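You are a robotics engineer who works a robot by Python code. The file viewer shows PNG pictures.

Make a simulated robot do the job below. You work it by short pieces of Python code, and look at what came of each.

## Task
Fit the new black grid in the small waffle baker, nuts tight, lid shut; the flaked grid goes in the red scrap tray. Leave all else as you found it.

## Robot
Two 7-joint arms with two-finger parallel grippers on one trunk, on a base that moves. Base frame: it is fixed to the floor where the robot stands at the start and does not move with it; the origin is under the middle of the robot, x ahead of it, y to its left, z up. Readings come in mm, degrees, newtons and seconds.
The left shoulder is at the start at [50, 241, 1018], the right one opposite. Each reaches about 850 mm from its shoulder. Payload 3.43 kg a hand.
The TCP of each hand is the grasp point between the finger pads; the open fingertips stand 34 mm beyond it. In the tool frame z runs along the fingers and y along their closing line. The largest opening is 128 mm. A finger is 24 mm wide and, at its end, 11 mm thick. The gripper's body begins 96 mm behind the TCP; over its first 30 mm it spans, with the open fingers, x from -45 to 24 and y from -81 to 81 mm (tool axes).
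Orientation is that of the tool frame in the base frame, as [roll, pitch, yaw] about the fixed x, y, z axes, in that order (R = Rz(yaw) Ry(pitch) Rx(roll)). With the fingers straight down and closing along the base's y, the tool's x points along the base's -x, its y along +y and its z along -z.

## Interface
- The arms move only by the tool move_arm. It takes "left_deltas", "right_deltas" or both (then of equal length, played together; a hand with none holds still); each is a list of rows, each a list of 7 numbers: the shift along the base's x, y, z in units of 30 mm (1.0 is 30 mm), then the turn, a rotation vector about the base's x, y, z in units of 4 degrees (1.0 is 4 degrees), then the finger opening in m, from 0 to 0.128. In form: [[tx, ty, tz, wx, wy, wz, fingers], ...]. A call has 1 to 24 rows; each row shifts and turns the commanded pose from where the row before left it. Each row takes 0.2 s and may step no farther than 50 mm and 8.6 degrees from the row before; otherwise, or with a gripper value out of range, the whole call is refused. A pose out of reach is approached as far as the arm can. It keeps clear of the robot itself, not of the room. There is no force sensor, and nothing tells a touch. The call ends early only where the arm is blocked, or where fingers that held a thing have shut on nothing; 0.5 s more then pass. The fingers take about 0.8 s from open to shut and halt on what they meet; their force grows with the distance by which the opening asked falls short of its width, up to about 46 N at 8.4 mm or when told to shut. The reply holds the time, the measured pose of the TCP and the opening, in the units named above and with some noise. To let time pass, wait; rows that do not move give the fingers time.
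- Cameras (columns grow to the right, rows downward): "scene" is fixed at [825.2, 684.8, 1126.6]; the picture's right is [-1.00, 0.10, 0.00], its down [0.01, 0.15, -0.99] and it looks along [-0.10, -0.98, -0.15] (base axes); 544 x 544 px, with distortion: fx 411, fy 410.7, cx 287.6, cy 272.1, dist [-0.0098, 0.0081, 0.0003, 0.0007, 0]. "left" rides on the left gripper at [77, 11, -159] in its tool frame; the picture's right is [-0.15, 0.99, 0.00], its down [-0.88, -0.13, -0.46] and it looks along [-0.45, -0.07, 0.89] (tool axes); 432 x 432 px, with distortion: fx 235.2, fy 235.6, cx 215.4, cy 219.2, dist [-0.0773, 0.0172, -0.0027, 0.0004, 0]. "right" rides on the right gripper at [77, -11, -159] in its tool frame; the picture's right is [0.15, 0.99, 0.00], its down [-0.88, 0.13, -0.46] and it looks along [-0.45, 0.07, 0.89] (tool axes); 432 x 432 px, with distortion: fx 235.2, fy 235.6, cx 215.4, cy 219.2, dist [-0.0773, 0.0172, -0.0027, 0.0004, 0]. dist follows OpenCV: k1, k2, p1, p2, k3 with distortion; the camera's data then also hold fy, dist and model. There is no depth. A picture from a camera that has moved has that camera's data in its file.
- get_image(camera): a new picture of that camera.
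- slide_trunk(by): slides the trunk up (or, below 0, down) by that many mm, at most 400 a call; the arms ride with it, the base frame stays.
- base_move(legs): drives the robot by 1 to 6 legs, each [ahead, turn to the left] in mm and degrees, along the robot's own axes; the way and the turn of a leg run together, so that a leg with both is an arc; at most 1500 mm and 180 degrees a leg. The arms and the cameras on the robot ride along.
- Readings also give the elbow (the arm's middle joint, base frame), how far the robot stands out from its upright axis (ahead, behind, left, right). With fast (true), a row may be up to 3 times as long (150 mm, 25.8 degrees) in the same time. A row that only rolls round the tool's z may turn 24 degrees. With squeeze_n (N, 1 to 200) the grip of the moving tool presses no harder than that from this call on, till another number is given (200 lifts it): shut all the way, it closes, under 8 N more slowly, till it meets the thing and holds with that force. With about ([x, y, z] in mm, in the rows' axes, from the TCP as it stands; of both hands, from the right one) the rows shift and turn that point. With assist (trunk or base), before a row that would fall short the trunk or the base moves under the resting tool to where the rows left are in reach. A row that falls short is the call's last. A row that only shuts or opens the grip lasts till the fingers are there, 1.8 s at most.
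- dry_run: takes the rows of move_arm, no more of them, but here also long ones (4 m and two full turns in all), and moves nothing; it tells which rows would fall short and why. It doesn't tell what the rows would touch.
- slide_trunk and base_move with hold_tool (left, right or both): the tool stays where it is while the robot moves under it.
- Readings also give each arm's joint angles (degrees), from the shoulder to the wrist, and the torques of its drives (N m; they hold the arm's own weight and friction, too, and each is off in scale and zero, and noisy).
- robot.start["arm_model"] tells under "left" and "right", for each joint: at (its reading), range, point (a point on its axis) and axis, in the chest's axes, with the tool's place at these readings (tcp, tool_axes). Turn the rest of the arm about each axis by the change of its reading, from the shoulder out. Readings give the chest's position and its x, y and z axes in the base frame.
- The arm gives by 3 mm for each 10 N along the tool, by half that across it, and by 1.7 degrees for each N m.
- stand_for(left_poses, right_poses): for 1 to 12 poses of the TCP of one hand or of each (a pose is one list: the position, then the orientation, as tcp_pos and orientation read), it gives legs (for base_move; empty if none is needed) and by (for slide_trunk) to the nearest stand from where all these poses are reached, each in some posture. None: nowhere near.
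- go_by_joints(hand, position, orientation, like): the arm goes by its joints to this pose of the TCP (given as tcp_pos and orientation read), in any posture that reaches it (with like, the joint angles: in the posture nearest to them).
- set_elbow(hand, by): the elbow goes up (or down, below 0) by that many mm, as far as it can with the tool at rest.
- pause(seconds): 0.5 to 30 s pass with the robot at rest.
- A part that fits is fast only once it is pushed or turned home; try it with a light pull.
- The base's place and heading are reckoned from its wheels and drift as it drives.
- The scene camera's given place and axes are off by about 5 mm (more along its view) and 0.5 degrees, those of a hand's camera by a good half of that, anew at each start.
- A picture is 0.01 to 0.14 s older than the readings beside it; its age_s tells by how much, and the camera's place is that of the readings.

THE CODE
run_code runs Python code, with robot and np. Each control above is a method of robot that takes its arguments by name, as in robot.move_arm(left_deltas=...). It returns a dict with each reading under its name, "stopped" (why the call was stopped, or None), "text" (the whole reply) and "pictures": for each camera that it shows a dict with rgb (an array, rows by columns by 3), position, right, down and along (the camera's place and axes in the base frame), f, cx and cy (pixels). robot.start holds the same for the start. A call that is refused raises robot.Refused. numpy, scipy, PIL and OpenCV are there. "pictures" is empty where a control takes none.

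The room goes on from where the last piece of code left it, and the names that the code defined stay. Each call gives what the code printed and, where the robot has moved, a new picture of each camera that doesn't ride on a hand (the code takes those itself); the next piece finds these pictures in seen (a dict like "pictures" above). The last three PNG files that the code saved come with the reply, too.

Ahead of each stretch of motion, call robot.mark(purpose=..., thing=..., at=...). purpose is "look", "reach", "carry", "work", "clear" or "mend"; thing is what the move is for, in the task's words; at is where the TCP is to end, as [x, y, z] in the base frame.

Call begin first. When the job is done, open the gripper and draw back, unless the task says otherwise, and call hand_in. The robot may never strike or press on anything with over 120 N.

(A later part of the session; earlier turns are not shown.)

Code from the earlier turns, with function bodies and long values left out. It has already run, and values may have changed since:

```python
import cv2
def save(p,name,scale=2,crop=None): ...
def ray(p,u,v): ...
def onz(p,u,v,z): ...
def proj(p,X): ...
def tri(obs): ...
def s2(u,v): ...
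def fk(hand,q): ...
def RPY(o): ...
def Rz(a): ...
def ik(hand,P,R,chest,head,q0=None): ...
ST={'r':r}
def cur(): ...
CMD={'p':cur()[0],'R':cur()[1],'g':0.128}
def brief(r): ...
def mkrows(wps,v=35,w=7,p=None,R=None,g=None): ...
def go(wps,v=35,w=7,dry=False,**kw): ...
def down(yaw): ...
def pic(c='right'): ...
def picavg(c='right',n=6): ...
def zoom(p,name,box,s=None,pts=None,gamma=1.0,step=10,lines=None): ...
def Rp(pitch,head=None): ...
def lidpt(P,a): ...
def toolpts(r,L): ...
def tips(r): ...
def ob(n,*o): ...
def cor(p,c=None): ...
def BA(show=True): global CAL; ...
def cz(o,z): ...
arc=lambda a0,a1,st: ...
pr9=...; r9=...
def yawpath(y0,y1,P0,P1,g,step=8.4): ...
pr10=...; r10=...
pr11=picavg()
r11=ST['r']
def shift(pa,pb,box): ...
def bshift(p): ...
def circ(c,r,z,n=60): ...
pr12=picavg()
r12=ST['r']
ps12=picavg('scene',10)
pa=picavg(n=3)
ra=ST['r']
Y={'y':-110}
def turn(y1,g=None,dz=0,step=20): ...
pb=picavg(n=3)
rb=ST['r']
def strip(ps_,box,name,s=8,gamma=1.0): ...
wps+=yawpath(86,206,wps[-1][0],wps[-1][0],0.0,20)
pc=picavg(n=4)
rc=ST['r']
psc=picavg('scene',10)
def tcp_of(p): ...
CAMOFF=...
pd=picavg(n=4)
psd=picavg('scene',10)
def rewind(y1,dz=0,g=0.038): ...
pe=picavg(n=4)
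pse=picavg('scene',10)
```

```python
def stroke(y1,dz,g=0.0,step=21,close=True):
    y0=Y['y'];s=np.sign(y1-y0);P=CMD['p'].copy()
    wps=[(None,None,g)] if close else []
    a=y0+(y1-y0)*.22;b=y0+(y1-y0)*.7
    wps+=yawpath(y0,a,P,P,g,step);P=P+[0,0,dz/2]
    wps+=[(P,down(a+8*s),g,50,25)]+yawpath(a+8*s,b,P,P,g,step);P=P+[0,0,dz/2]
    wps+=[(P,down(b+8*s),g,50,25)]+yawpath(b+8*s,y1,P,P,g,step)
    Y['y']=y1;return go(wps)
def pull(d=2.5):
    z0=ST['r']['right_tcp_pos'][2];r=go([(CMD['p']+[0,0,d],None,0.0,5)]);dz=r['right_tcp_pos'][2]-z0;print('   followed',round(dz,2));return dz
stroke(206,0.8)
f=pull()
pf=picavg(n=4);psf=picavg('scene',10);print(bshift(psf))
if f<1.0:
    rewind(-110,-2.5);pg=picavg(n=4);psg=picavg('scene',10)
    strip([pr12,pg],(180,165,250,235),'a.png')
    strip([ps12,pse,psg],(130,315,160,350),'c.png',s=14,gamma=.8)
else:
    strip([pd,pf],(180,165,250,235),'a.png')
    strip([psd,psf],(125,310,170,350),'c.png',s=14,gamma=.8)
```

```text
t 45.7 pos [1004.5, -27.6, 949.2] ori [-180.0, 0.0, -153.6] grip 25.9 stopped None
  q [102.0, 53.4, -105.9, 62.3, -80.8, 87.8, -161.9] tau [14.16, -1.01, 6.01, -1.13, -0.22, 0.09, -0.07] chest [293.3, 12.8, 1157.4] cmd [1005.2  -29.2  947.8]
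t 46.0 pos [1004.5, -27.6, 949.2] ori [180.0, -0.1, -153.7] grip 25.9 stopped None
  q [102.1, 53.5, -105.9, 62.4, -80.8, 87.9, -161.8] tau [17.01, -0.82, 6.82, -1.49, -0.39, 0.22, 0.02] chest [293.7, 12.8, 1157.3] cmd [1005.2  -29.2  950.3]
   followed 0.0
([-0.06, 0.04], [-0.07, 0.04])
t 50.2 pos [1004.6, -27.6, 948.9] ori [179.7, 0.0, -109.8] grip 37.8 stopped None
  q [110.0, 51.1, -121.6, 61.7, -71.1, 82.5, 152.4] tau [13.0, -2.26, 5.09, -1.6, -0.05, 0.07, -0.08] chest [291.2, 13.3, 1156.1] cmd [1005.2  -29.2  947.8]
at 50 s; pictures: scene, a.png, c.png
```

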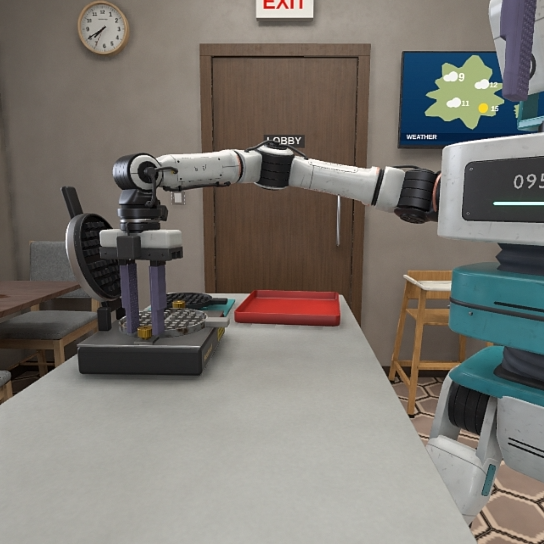

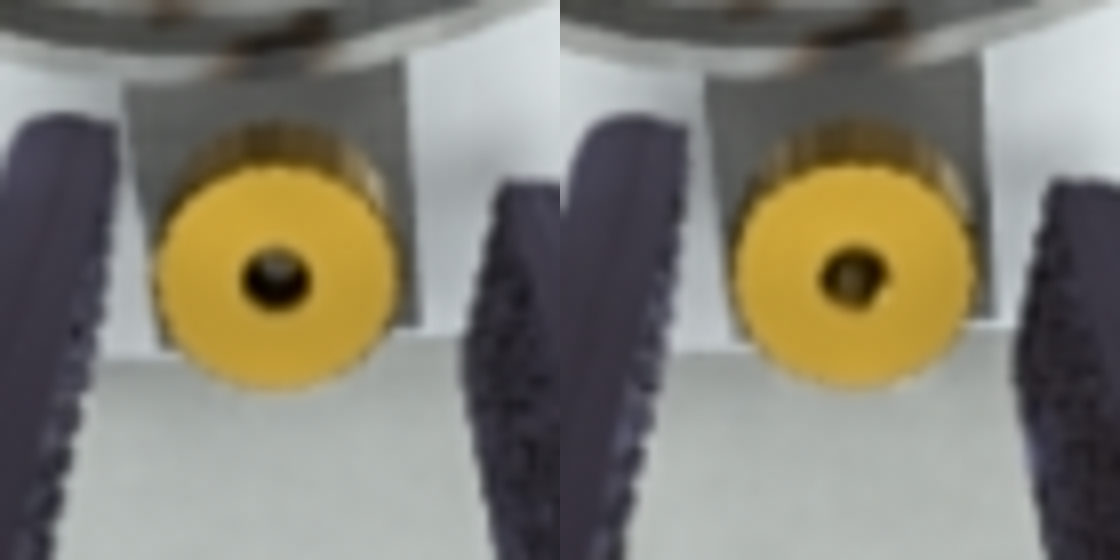

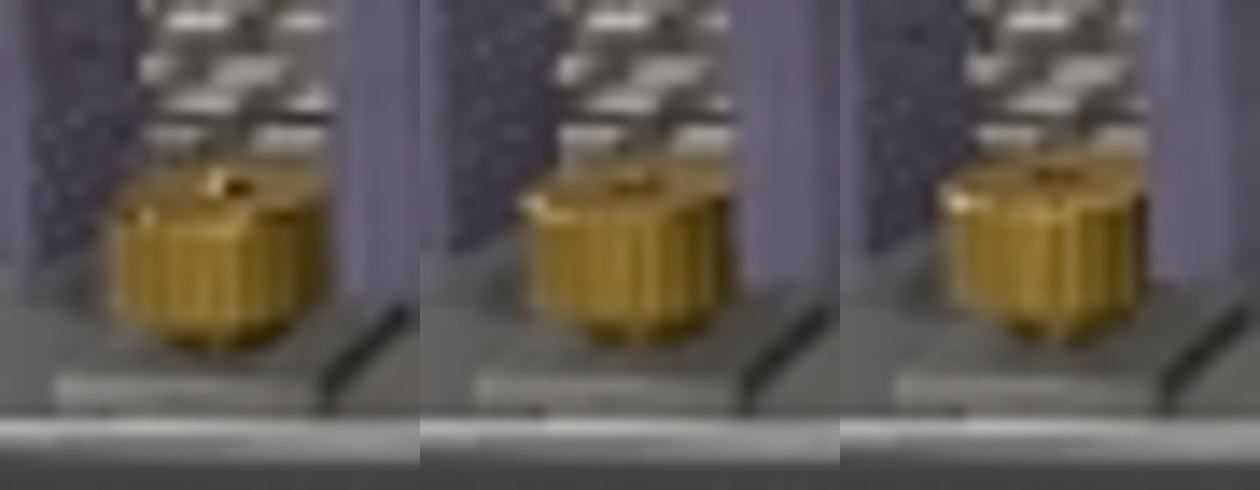

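```python
nst=2;hist=[ps12,psg]
for k in range(2):
    stroke(206,0.8);nst+=1
    f=pull()
    pf=picavg(n=3);psf=picavg('scene',6);print(nst,bshift(psf))
    if f>0.9: break
    rewind(-110,-2.5);pg=picavg(n=3);hist.append(picavg('scene',6))
strip([pg,pf],(180,165,250,235),'a.png')
strip(hist+[psf],(130,315,160,350),'c.png',s=9,gamma=.8)
```

```text
t 54.9 pos [1004.7, -27.7, 949.7] ori [179.7, 0.0, -153.8] grip 25.2 stopped None
  q [102.4, 53.4, -106.4, 62.0, -80.2, 87.7, -162.1] tau [14.25, -1.98, 6.4, -1.26, 0.05, -0.07, -0.08] chest [291.3, 13.2, 1156.0] cmd [1005.2  -29.2  948.6]
t 55.1 pos [1004.7, -27.7, 949.7] ori [179.7, 0.0, -153.9] grip 25.2 stopped None
  q [102.4, 53.4, -106.4, 62.0, -80.2, 87.8, -162.1] tau [16.22, -1.43, 6.61, -1.02, -0.05, 0.09, 0.03] chest [291.5, 13.2, 1156.0] cmd [1005.2  -29.2  951.1]
   followed 0.0
3 ([-0.05, 0.04], [-0.09, 0.06])
t 59.0 pos [1004.4, -27.0, 950.3] ori [-180.0, 0.1, -110.1] grip 38.2 stopped None
  q [109.6, 51.3, -120.2, 62.1, -72.3, 83.1, 153.3] tau [13.01, -3.11, 5.09, -2.05, 0.05, 0.08, -0.04] chest [291.8, 12.9, 1156.0] cmd [1005.2  -29.2  948.6]
t 63.6 pos [1004.2, -26.2, 951.0] ori [179.9, 0.3, -153.4] grip 25.8 stopped None
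  q [101.9, 53.6, -105.3, 62.5, -81.2, 87.9, -162.1] tau [11.95, -0.6, 4.81, -0.41, 0.25, 0.92, -0.08] chest [290.6, 12.3, 1157.5] cmd [1005.2  -29.2  949.4]
t 64.0 pos [1004.2, -26.1, 951.0] ori [179.9, 0.3, -153.4] grip 25.8 stopped None
  q [102.0, 53.6, -105.3, 62.5, -81.2, 88.0, -162.0] tau [14.51, -1.94, 5.63, -0.76, 0.31, 0.87, 0.01] chest [290.8, 12.3, 1157.5] cmd [1005.2  -29.2  951.9]
   followed 0.0
4 ([-0.06, 0.05], [-0.06, 0.07])
t 68.3 pos [1003.9, -28.3, 952.4] ori [179.8, -0.1, -109.8] grip 37.7 stopped None
  q [109.9, 51.3, -120.7, 62.1, -71.9, 83.0, 152.9] tau [13.16, -2.42, 5.27, -1.96, 0.08, 0.19, -0.08] chest [290.3, 12.1, 1157.6] cmd [1005.2  -29.2  949.4]
at 68 s; pictures: scene, a.png, c.png
```

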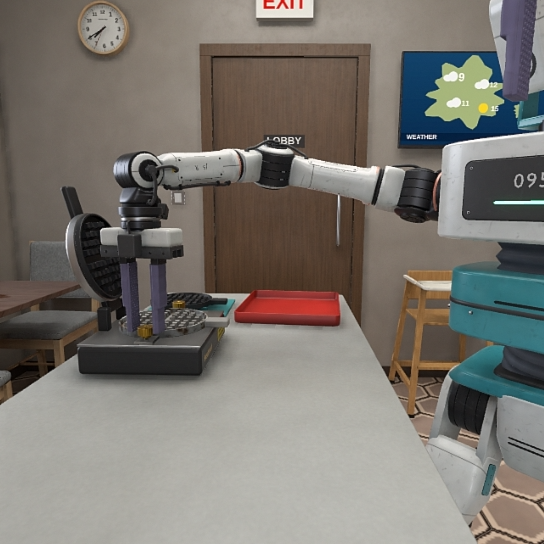

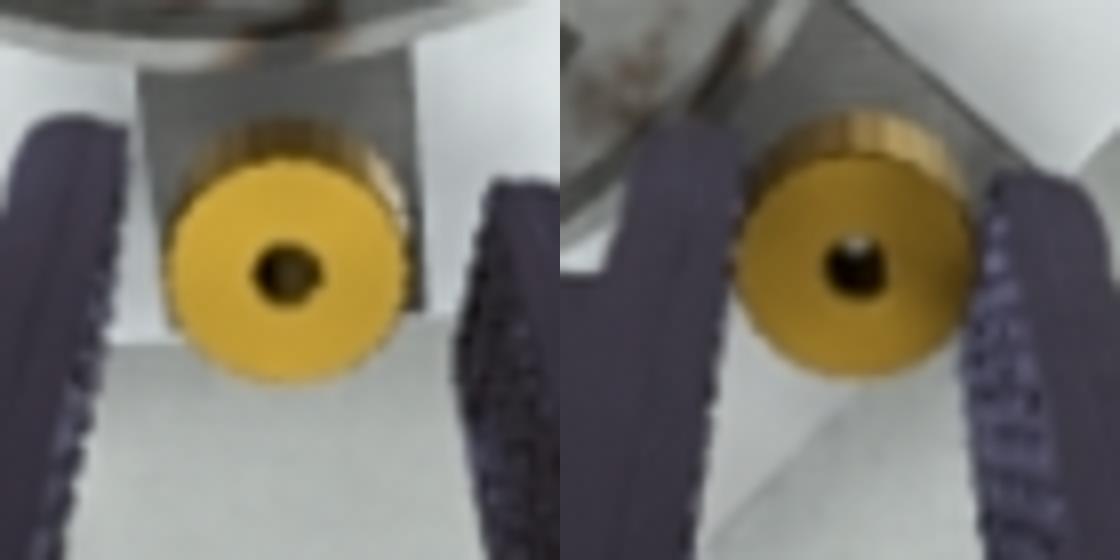

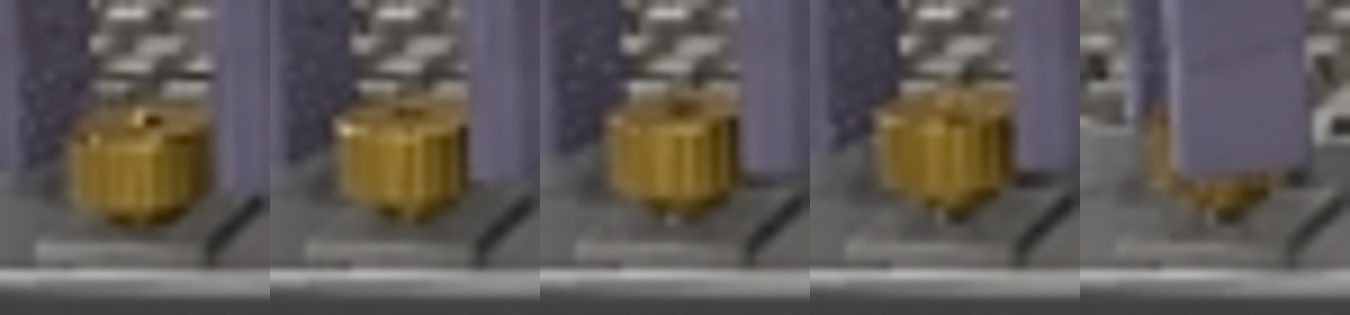

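```python
from scipy import ndimage as ndi
def nutpx(p,guess=(216.5,199.5),rad=22):
    x0,y0=int(guess[0]-rad),int(guess[1]-rad);s=6
    a=np.asarray(p['rgb'],np.float32)[y0:y0+2*rad,x0:x0+2*rad]
    yv=cv2.resize(a[...,0]*.5+a[...,1]*.5-a[...,2],None,fx=s,fy=s,interpolation=cv2.INTER_CUBIC)
    top=np.median(yv[yv>0.5*np.percentile(yv,99)]);m=yv>0.6*top
    l,n=ndi.label(m);m=l==(1+np.argmax(ndi.sum(m,l,range(1,n+1))))
    F=ndi.binary_fill_holes(m);h=F&~m;l,n=ndi.label(h)
    if n==0: return None
    h=l==(1+np.argmax(ndi.sum(h,l,range(1,n+1))));cy,cx=ndi.center_of_mass(h)
    return np.array([x0+(cx+.5)/s-.5,y0+(cy+.5)/s-.5])
print([nutpx(p) for p in (pa,pb,pc,pr12,pe,pf,pg)])
TGT=np.array([216.5,199.8])
def centre_corr(p,tgt=None,gain=.8,guess=(216.5,199.5)):
    tgt=TGT if tgt is None else tgt
    uv=nutpx(p,guess);z=p['position'][2]-187
    d=onz(p,*uv,z)-onz(p,*tgt,z);print('   nut px',uv,'off',d)
    assert np.linalg.norm(d)<6
    return d*gain
def stroke(y1,dz,g=0.0,step=21,d=None):
    y0=Y['y'];s=np.sign(y1-y0);P=CMD['p'].copy();wps=[]
    if d is not None and np.linalg.norm(d)>0.4:
        P=P+d;wps+=[(P,None,None)]
    if CMD['g']!=g: wps+=[(None,None,g)]
    a=y0+(y1-y0)*.22;b=y0+(y1-y0)*.7
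    wps+=yawpath(y0,a,P,P,g,step);P=P+[0,0,dz/2]
    wps+=[(P,down(a+8*s),g,50,25)]+yawpath(a+8*s,b,P,P,g,step);P=P+[0,0,dz/2]
    wps+=[(P,down(b+8*s),g,50,25)]+yawpath(b+8*s,y1,P,P,g,step)
    Y['y']=y1;return go(wps)
for k in range(2):
    stroke(206,0.95,d=centre_corr(picavg(n=3)));nst+=1
    f=pull(3)
    pf=picavg(n=3);psf=picavg('scene',6);print(nst,bshift(psf),nutpx(pf))
    if f>0.9: break
    rewind(-110,-3);pg=picavg(n=3);hist.append(picavg('scene',6))
strip([pg,pf],(180,165,250,235),'a.png')
strip(hist[:1]+hist[-3:]+[psf],(130,315,160,350),'c.png',s=9,gamma=.8)
```

```text
[array([216.3, 200.3]), array([216.3, 199.9]), array([216.5, 200.1]), array([214. , 199.5]), array([215.8, 198.9]), array([216.6, 197.8]), array([215.4, 198.8])]
   nut px [215.4 198.8] off [ 0.8 -1.1  0. ]
t 73.0 pos [1003.4, -27.1, 952.8] ori [179.5, 0.0, -153.5] grip 25.0 stopped None
  q [102.7, 53.6, -106.6, 62.1, -79.9, 87.8, -162.6] tau [12.77, -0.55, 4.34, -1.31, -0.5, -0.29, -0.04] chest [290.5, 13.0, 1156.7] cmd [1005.9  -30.1  950.3]
t 73.6 pos [1003.5, -28.8, 953.0] ori [179.4, 0.3, -153.6] grip 25.0 stopped None
  q [103.0, 53.9, -106.6, 62.7, -80.1, 87.8, -162.2] tau [13.95, -0.66, 4.95, -1.74, -0.56, 0.43, -0.02] chest [290.9, 13.0, 1156.6] cmd [1005.9  -30.1  953.3]
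   followed 0.2
5 ([-0.06, 0.04], [-0.07, 0.08]) [216.7 199.5]
t 77.6 pos [1004.1, -28.3, 952.0] ori [179.8, 0.3, -109.5] grip 38.3 stopped None
  q [109.5, 51.7, -119.8, 62.0, -72.4, 83.3, 152.5] tau [13.68, -2.25, 5.04, -1.44, -0.08, 0.0, -0.03] chest [291.0, 12.7, 1157.0] cmd [1005.9  -30.1  950.3]
   nut px [216.8 199.6] off [-0.3 -0.1  0. ]
t 82.4 pos [1004.2, -29.3, 952.6] ori [179.5, -0.3, -153.2] grip 26.0 stopped None
  q [102.1, 53.4, -105.5, 61.6, -80.5, 88.5, -163.0] tau [13.5, -1.06, 5.31, -1.93, -0.68, -0.13, -0.07] chest [290.7, 12.9, 1156.6] cmd [1005.9  -30.1  951.3]
t 82.8 pos [1004.9, -27.3, 956.0] ori [179.5, -0.1, -153.2] grip 26.0 stopped None
  q [102.4, 53.4, -105.4, 61.6, -80.5, 88.8, -162.9] tau [14.83, -1.15, 5.61, -1.67, -0.72, -0.07, 0.01] chest [290.9, 12.9, 1156.6] cmd [1005.9  -30.1  954.3]
   followed 3.4
6 ([-0.06, 0.04], [-0.05, 0.06]) [216.6 199.6]
at 83 s; pictures: scene, a.png, c.png
```

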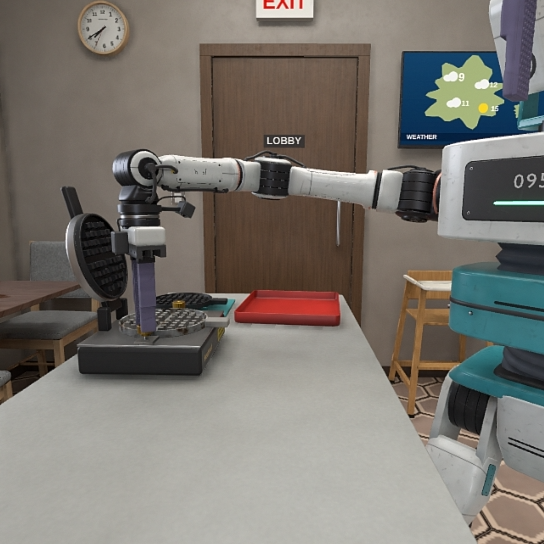

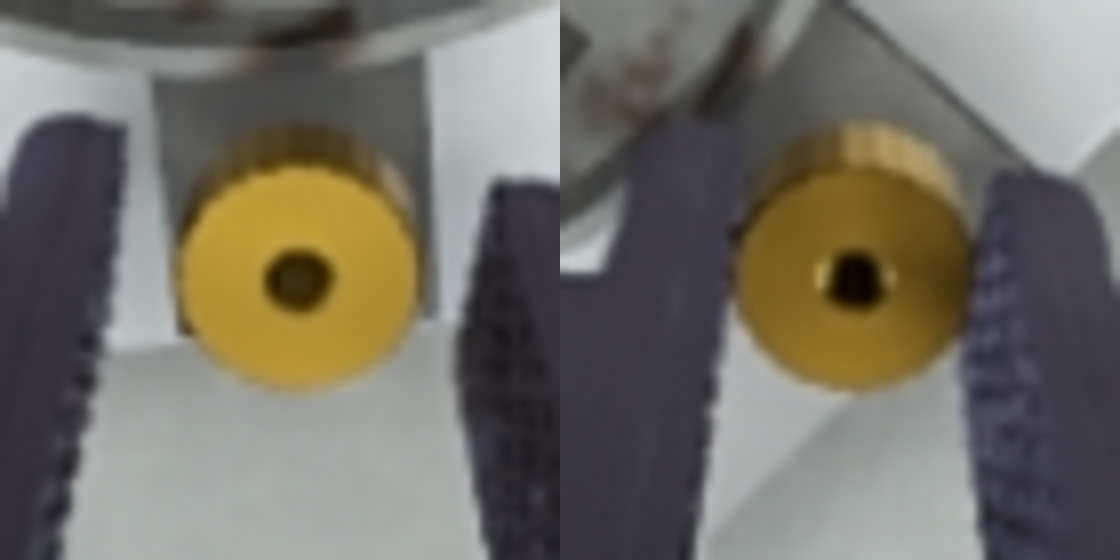

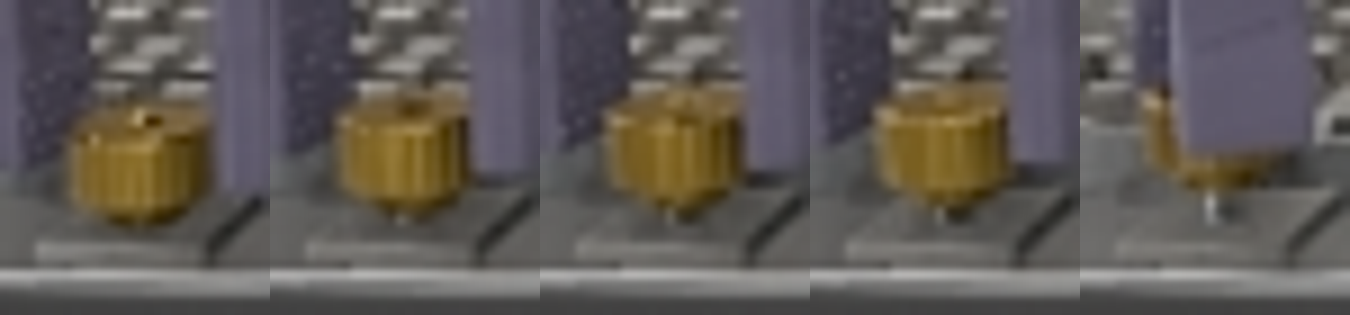

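```python
cmdL=CMD['p'].copy()
parkL=np.array([975,52,886.8])
robot.mark(purpose='carry',thing='left nut',at=list(parkL))
go([(CMD['p']+[0,0,18],None,0.0,6)])
pL1=picavg(n=4);psL1=picavg('scene',8);print(nutpx(pL1),bshift(psL1))
strip([psL1],(120,300,175,350),'c.png',s=14,gamma=.8)
ok=np.linalg.norm(nutpx(pL1)-TGT)<2
if ok:
    go([((992,10,975),down(198),0.0,22),((978,44,950),down(188),0.0,22),((975,52,915),down(182),0.0,18),((975,52,892),down(180),0.0,8)]);Y['y']=180
    pL2=picavg(n=4);psL2=picavg('scene',8);print(nutpx(pL2))
    zoom(cor(psL2),'b.png',(110,310,200,405),gamma=.8,lines=[circ(ST['r']['right_tcp_pos'],8,840.5)]);save(pL2,'r.png',2)
```

```text
t 83.8 pos [1004.7, -28.4, 975.0] ori [179.7, 0.1, -153.6] grip 26.0 stopped None
  q [104.2, 53.2, -104.8, 61.4, -80.7, 91.0, -162.6] tau [14.19, -2.23, 5.55, -0.98, 0.07, 0.18, -0.02] chest [290.9, 12.7, 1156.6] cmd [1005.9  -30.1  972.3]
[216.7 199.6] ([-0.04, 0.03], [-0.04, 0.03])
t 86.4 pos [973.7, 53.3, 892.4] ori [179.6, -0.1, -179.8] grip 26.0 stopped None
  q [96.1, 45.1, -107.2, 64.3, -80.2, 80.2, -125.9] tau [14.74, 0.14, 5.56, -0.89, -0.02, 0.0, -0.08] chest [291.0, 12.8, 1156.2] cmd [975.  52. 892.]
[216.5 199.7]
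b.png scale 11
at 86 s; pictures: scene, c.png, b.png, r.png
```

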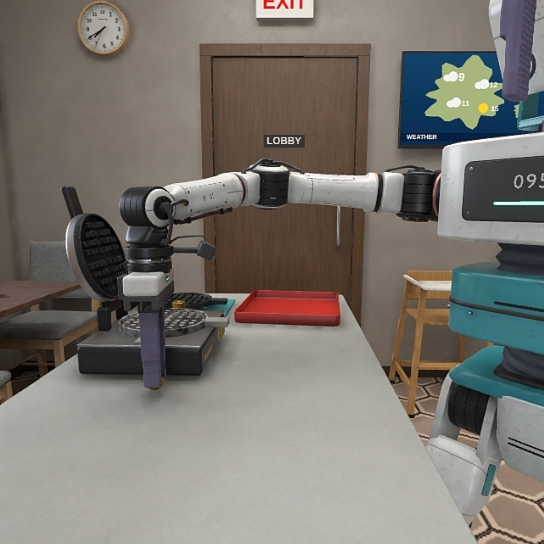

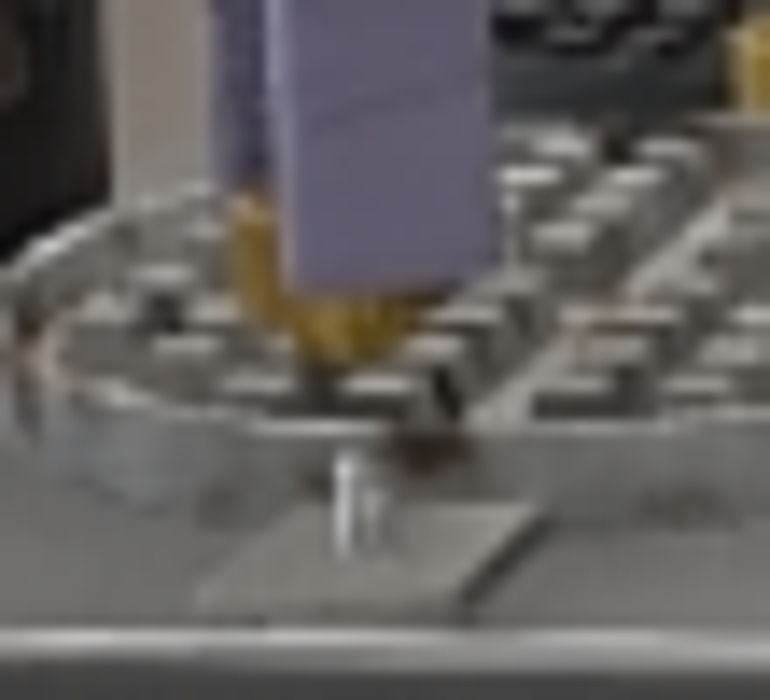

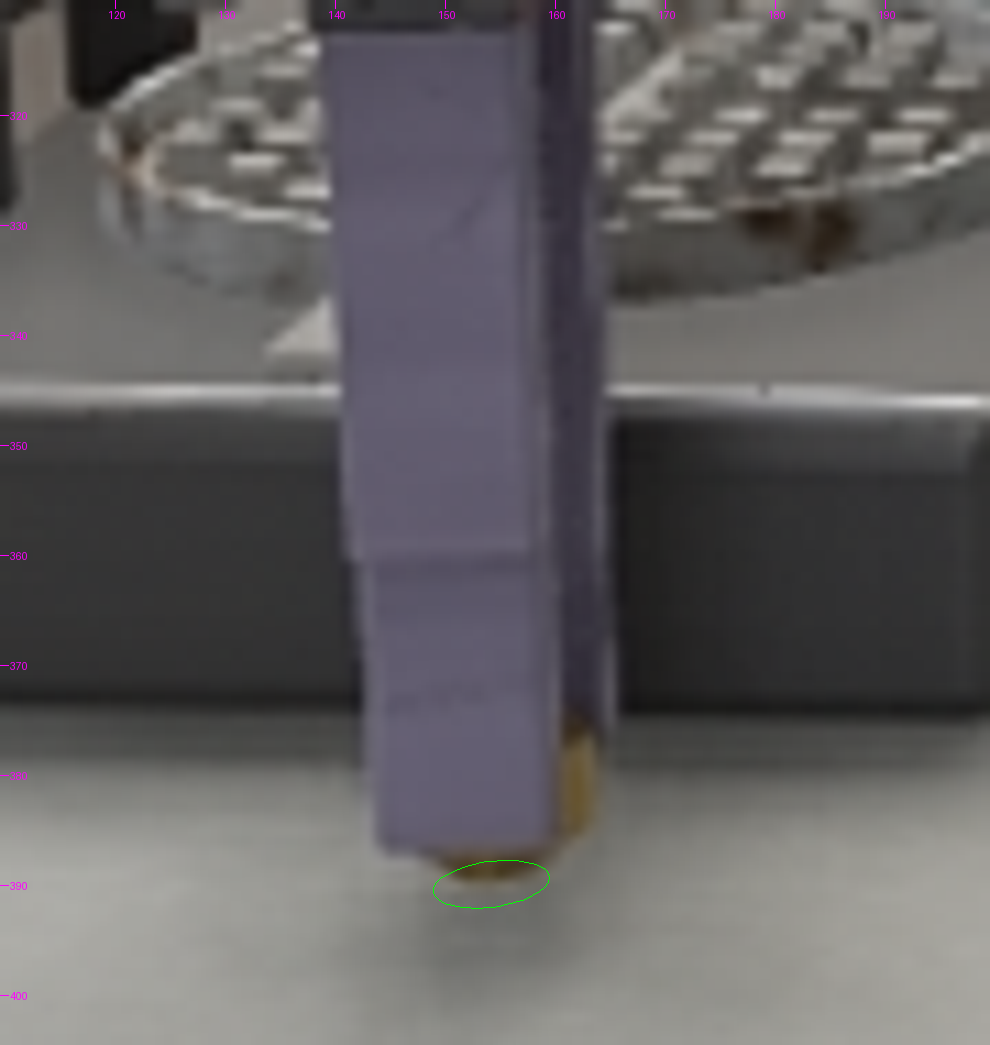

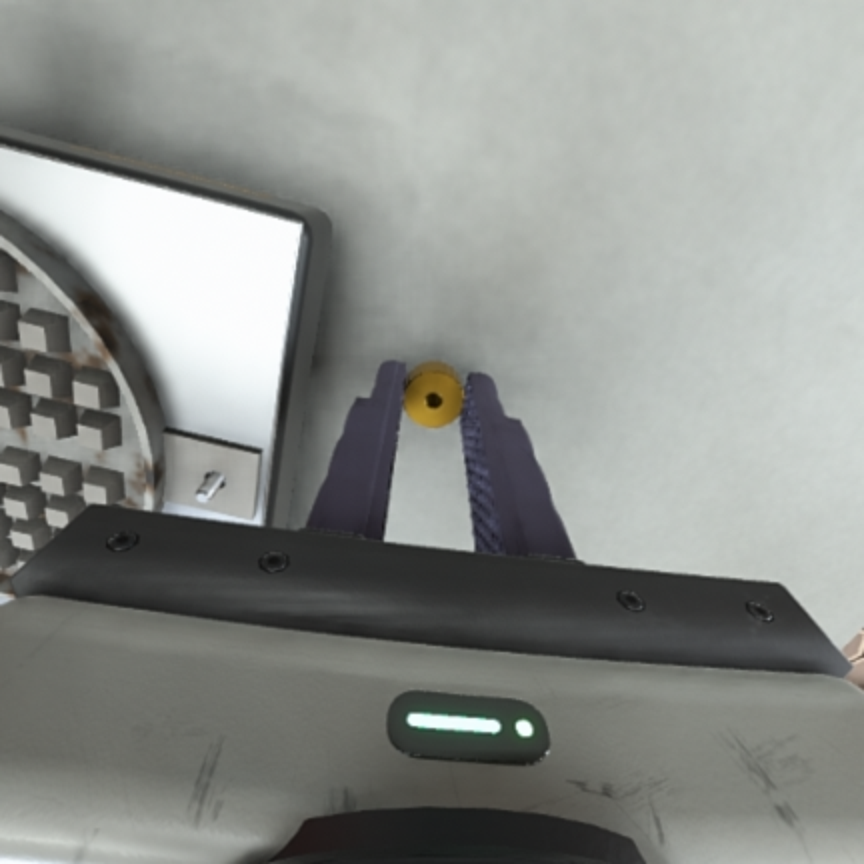

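```python
go([((975,52,886.2),None,0.0,3)])
psL3=picavg('scene',8);print('finger px',shift(psL2,psL3,(125,270,185,320)))
zoom(pL2,'a.png',(75,205,145,275),s=12)
strip([psL2,psL3],(130,360,180,405),'c.png',s=12,gamma=.8)
```

```text
t 87.0 pos [972.8, 54.5, 888.6] ori [179.6, -0.1, -179.7] grip 26.0 stopped None
  q [95.5, 44.8, -107.1, 63.9, -80.3, 79.6, -126.0] tau [15.01, -0.44, 5.5, -0.91, -0.02, 0.01, -0.02] chest [291.0, 12.8, 1156.2] cmd [975.   52.  886.2]
finger px [-0.24, 3.65]
a.png scale 12
at 87 s; pictures: scene, a.png, c.png
```

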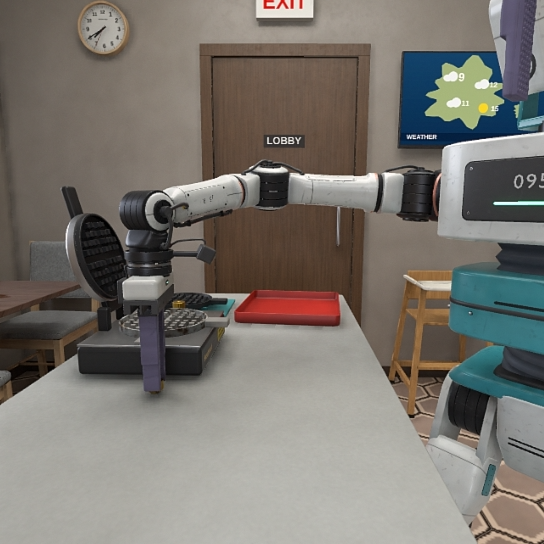

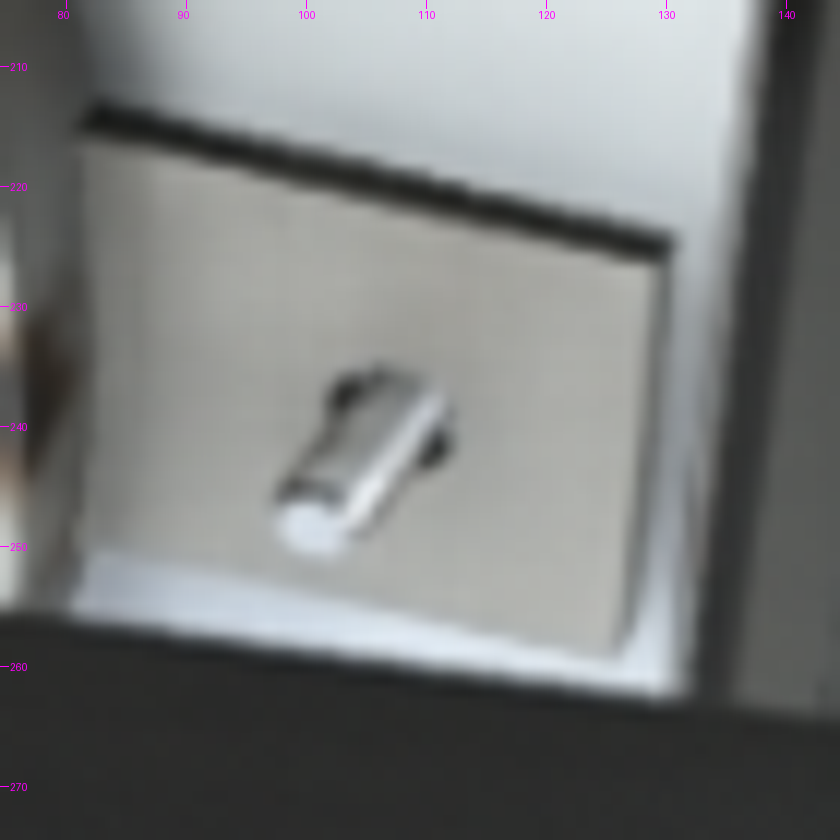

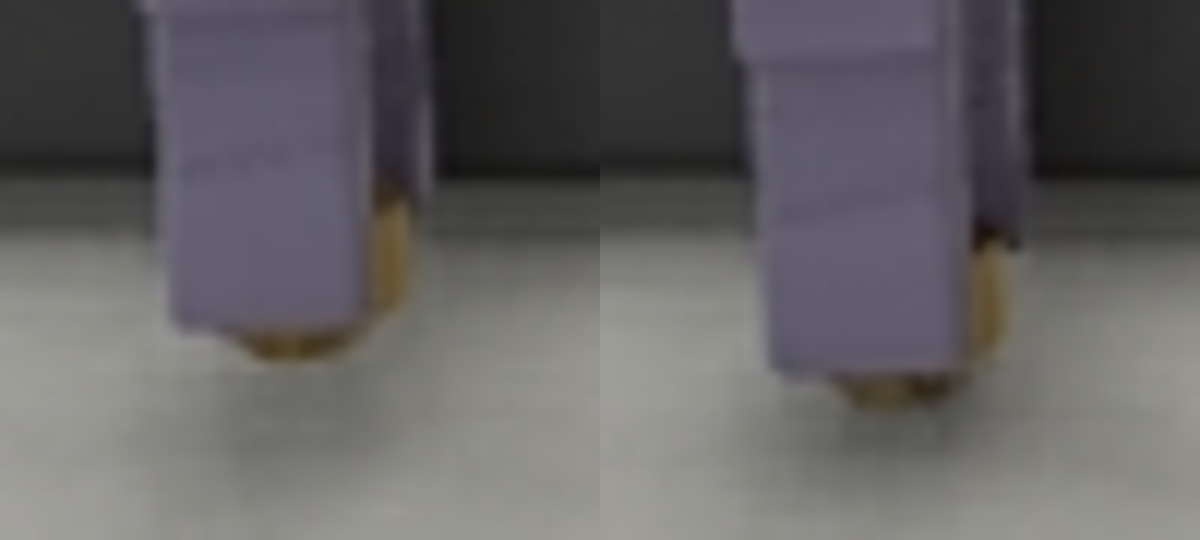

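```python
prev=psL3
for k in range(2):
    go([(CMD['p']+[0,0,-2.2],None,0.0,3)])
    q=picavg('scene',6);s=shift(prev,q,(125,272,185,320));print('finger px',s);prev=q
    if s[1]<0.9: break
strip([psL3,q],(130,360,180,405),'c.png',s=12,gamma=.8)
```

```text
t 87.5 pos [974.5, 54.1, 885.4] ori [179.6, -0.1, -179.7] grip 26.0 stopped None
  q [95.2, 44.8, -107.1, 63.8, -80.3, 79.3, -126.1] tau [13.98, -0.93, 5.18, -1.29, -0.04, -0.1, -0.04] chest [290.9, 12.7, 1156.3] cmd [975.  52. 884.]
finger px [-0.17, 1.31]
t 87.8 pos [974.5, 54.1, 885.3] ori [179.6, 0.0, -179.7] grip 26.0 stopped None
  q [95.2, 44.8, -107.2, 63.8, -80.4, 79.3, -126.1] tau [13.18, -0.81, 4.89, -1.12, -0.01, -0.13, -0.05] chest [290.7, 12.7, 1156.3] cmd [975.   52.  881.8]
finger px [0.02, 0.34]
at 88 s; pictures: scene, c.png
```

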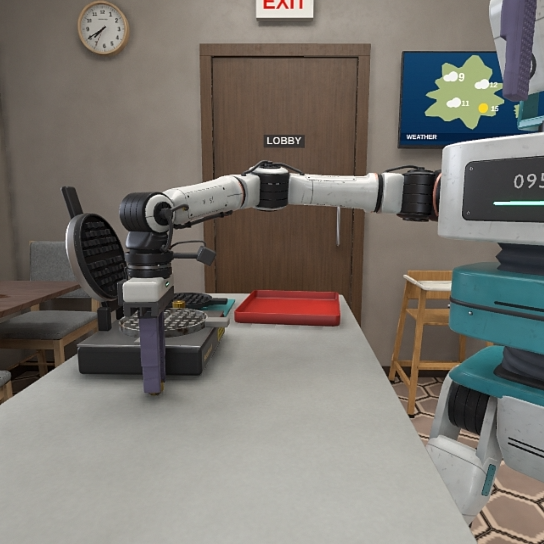

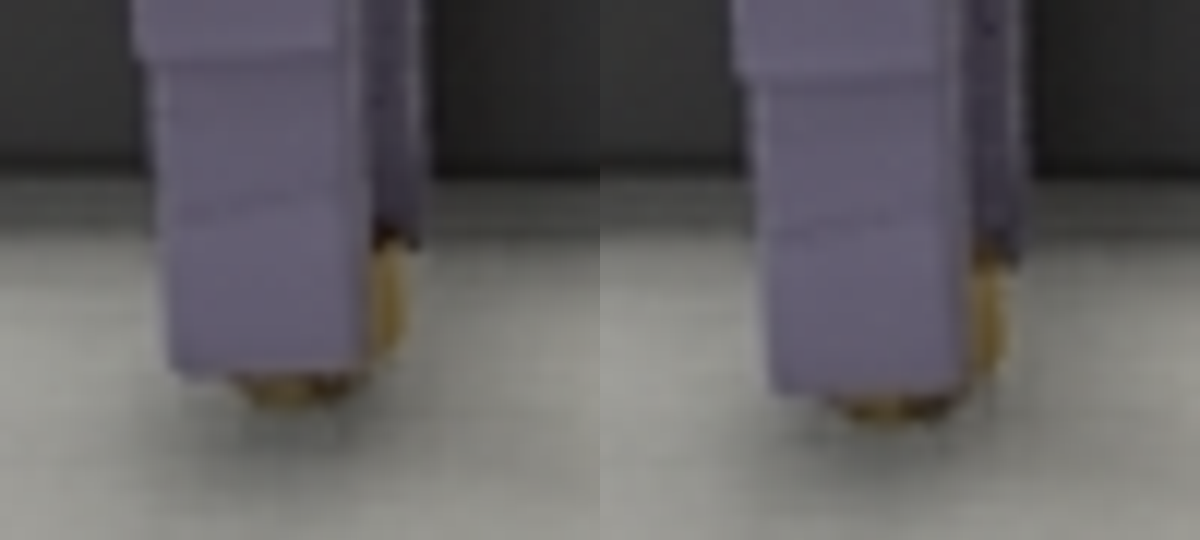

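```python
from scipy.interpolate import PchipInterpolator
def curve(pts,y0,y1,g,n,ease=True):
    pts=np.array([CMD['p']]+[np.array(p,float) for p in pts]);s=np.r_[0,np.cumsum(np.linalg.norm(np.diff(pts,axis=0),axis=1))];s/=s[-1]
    f=PchipInterpolator(s,pts);t=np.arange(1,n+1)/n
    e=0.5*t+0.5*(3*t**2-2*t**3) if ease else t
    return [(f(a),down(y0+(y1-y0)*b),g,150,25.7) for a,b in zip(e,t)]
parkL=np.array([975,52,883.3])
robot.mark(purpose='clear',thing='left nut',at=[975,52,930])
go([(None,None,0.042)])
pk=picavg(n=3);print(nutpx(pk))
cR=np.array([982.4,-238.3,964])
wps=curve([(975,52,910),(974,45,955),(965,0,990),(955,-120,1000),(975,-225,985),cR],180,-122,0.042,20)
t=robot.dry_run(right_deltas=mkrows(wps)[0])['text'];print(t)
if 'short' not in t:
    robot.mark(purpose='reach',thing='right nut',at=[980,-236,947])
    go(wps,fast=True);Y['y']=-122
    print(ST['r']['text'].split('right joints allow')[1][:60])
    pR1=picavg(n=4);psR1=picavg('scene',8);print(nutpx(pR1,(217,191)),bshift(psR1));save(pR1,'r.png',2)
    zoom(psR1,'b.png',(100,280,240,410),gamma=.8)
```

```text
t 88.9 pos [972.5, 54.7, 883.5] ori [179.6, 0.0, -179.7] grip 41.6 stopped None
  q [95.1, 44.8, -107.2, 63.9, -80.4, 79.2, -126.0] tau [15.03, 0.22, 5.43, -0.86, 0.03, 0.17, -0.01] chest [290.9, 12.7, 1156.2] cmd [975.   52.  881.8]
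[216.6 200.4]
every row is in reach
t 93.4 pos [981.7, -235.1, 966.0] ori [179.8, -0.2, -121.8] grip 41.6 stopped None
  q [117.0, 80.8, -114.0, 72.3, -86.8, 94.1, 149.1] tau [8.06, -5.9, 5.73, 0.17, -0.09, 0.12, -0.1] chest [292.3, 12.5, 1157.0] cmd [ 982.4 -238.3  964. ]
 a turn about the tool's z of: [20.0, -320.0]
trunk travel l
[217.5 192.6] ([-0.07, -0.03], [-0.04, -0.05])
b.png scale 7
at 93 s; pictures: scene, r.png, b.png
```

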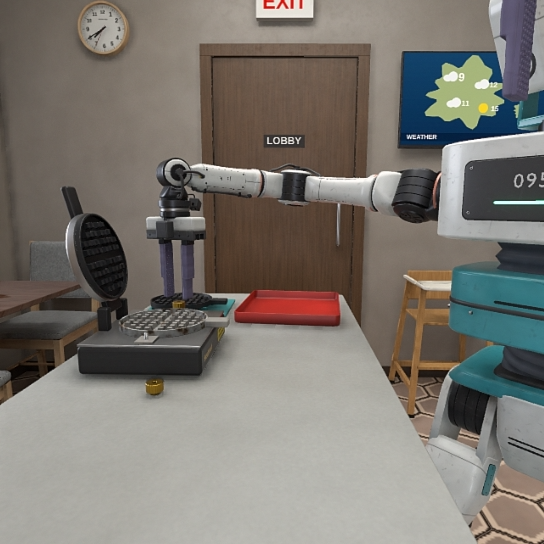

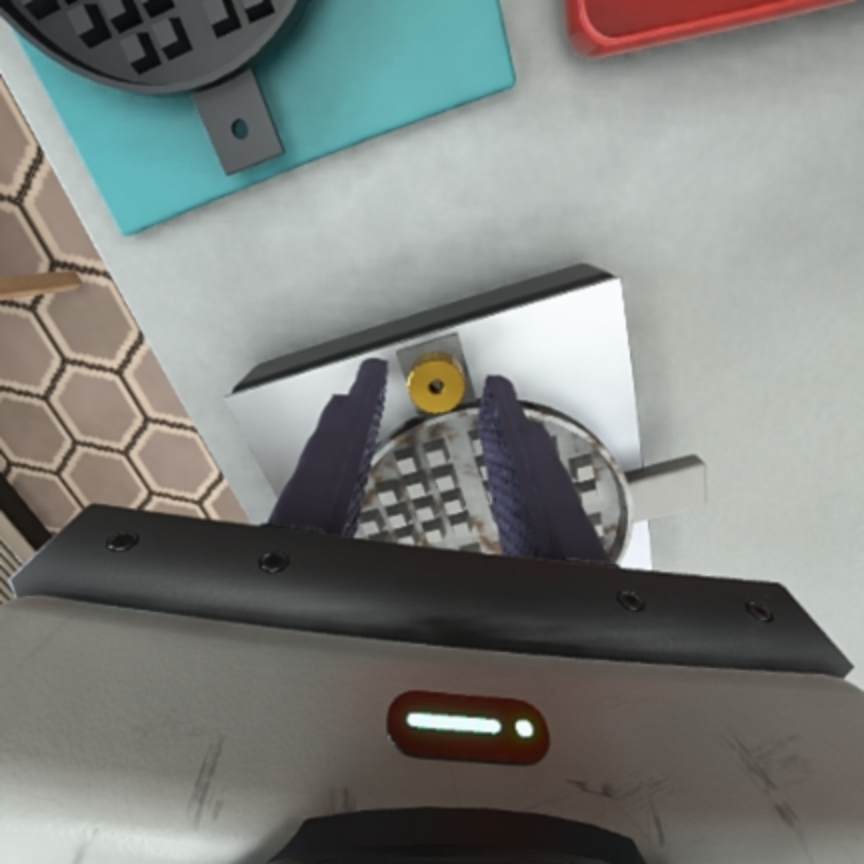

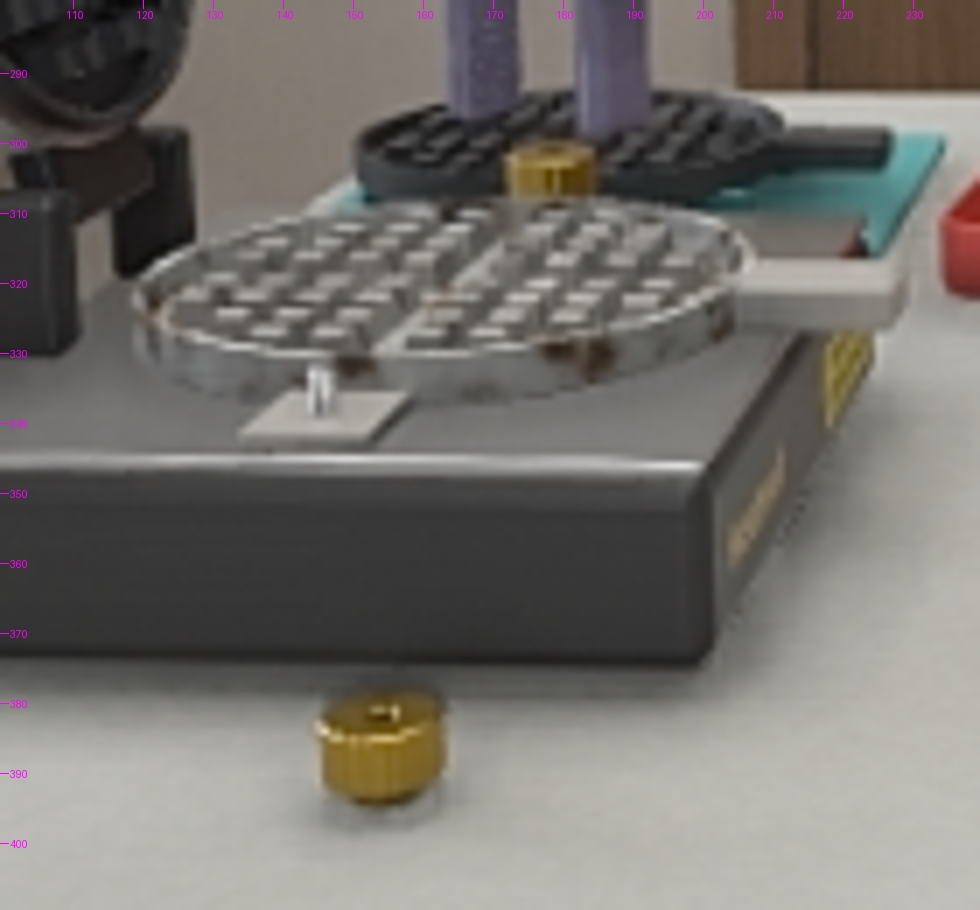

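```python
def off_at(p,uv,extra):
    d=onz(p,*uv,p['position'][2]-187-extra)-onz(p,*TGT,p['position'][2]-187);d[2]=0;return d
d=off_at(pR1,nutpx(pR1,(217,191)),18);print(d)
go([(CMD['p']+0.9*d+[0,0,-18],down(-132),0.038,7,8)]);Y['y']=-132
pR2=picavg(n=4);psR2=picavg('scene',8);rR2=ST['r']
zoom(cor(psR2),'b.png',(140,270,220,335),gamma=.8,pts=tips(rR2))
robot.mark(purpose='work',thing='right nut',at=[980,-236,952])
stroke(192,0.9,d=centre_corr(pR2),step=19)
pf=picavg(n=3);psf=picavg('scene',6);print(bshift(psf),nutpx(pf))
rewind(-132);pg=picavg(n=3);hist=[psR2,picavg('scene',6)]
strip([pR2,pf,pg],(180,165,250,235),'a.png',s=6)
strip(hist,(160,290,195,320),'c.png',s=14,gamma=.8)
```

```text
[-0.9  0.6  0. ]
t 94.3 pos [980.2, -236.1, 948.0] ori [179.6, 0.2, -131.6] grip 37.6 stopped None
  q [114.8, 81.8, -114.3, 73.3, -86.4, 91.3, 159.1] tau [7.49, -4.9, 5.93, 0.01, 0.03, 0.07, -0.07] chest [292.3, 12.4, 1157.0] cmd [ 981.6 -237.8  946. ]
b.png scale 13
   nut px [216.4 201.7] off [1.1 1.5 0. ]
t 99.2 pos [981.4, -234.2, 947.8] ori [179.7, -0.3, -167.4] grip 25.9 stopped None
  q [115.5, 81.3, -115.2, 73.1, -86.1, 91.2, -165.0] tau [6.87, -4.35, 5.73, -1.15, -0.7, 0.4, -0.11] chest [290.7, 13.2, 1157.7] cmd [ 982.5 -236.6  946.9]
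([-0.06, -0.02], [-0.02, -0.06]) [216.7 198.7]
t 103.1 pos [981.2, -234.6, 947.9] ori [-179.9, 0.0, -131.7] grip 37.6 stopped None
  q [116.7, 81.4, -116.4, 73.5, -86.4, 91.1, 159.6] tau [7.25, -5.56, 6.05, 0.0, 0.13, 0.04, 0.0] chest [290.8, 13.1, 1157.6] cmd [ 982.5 -236.6  946.9]
at 103 s; pictures: scene, b.png, a.png, c.png
```

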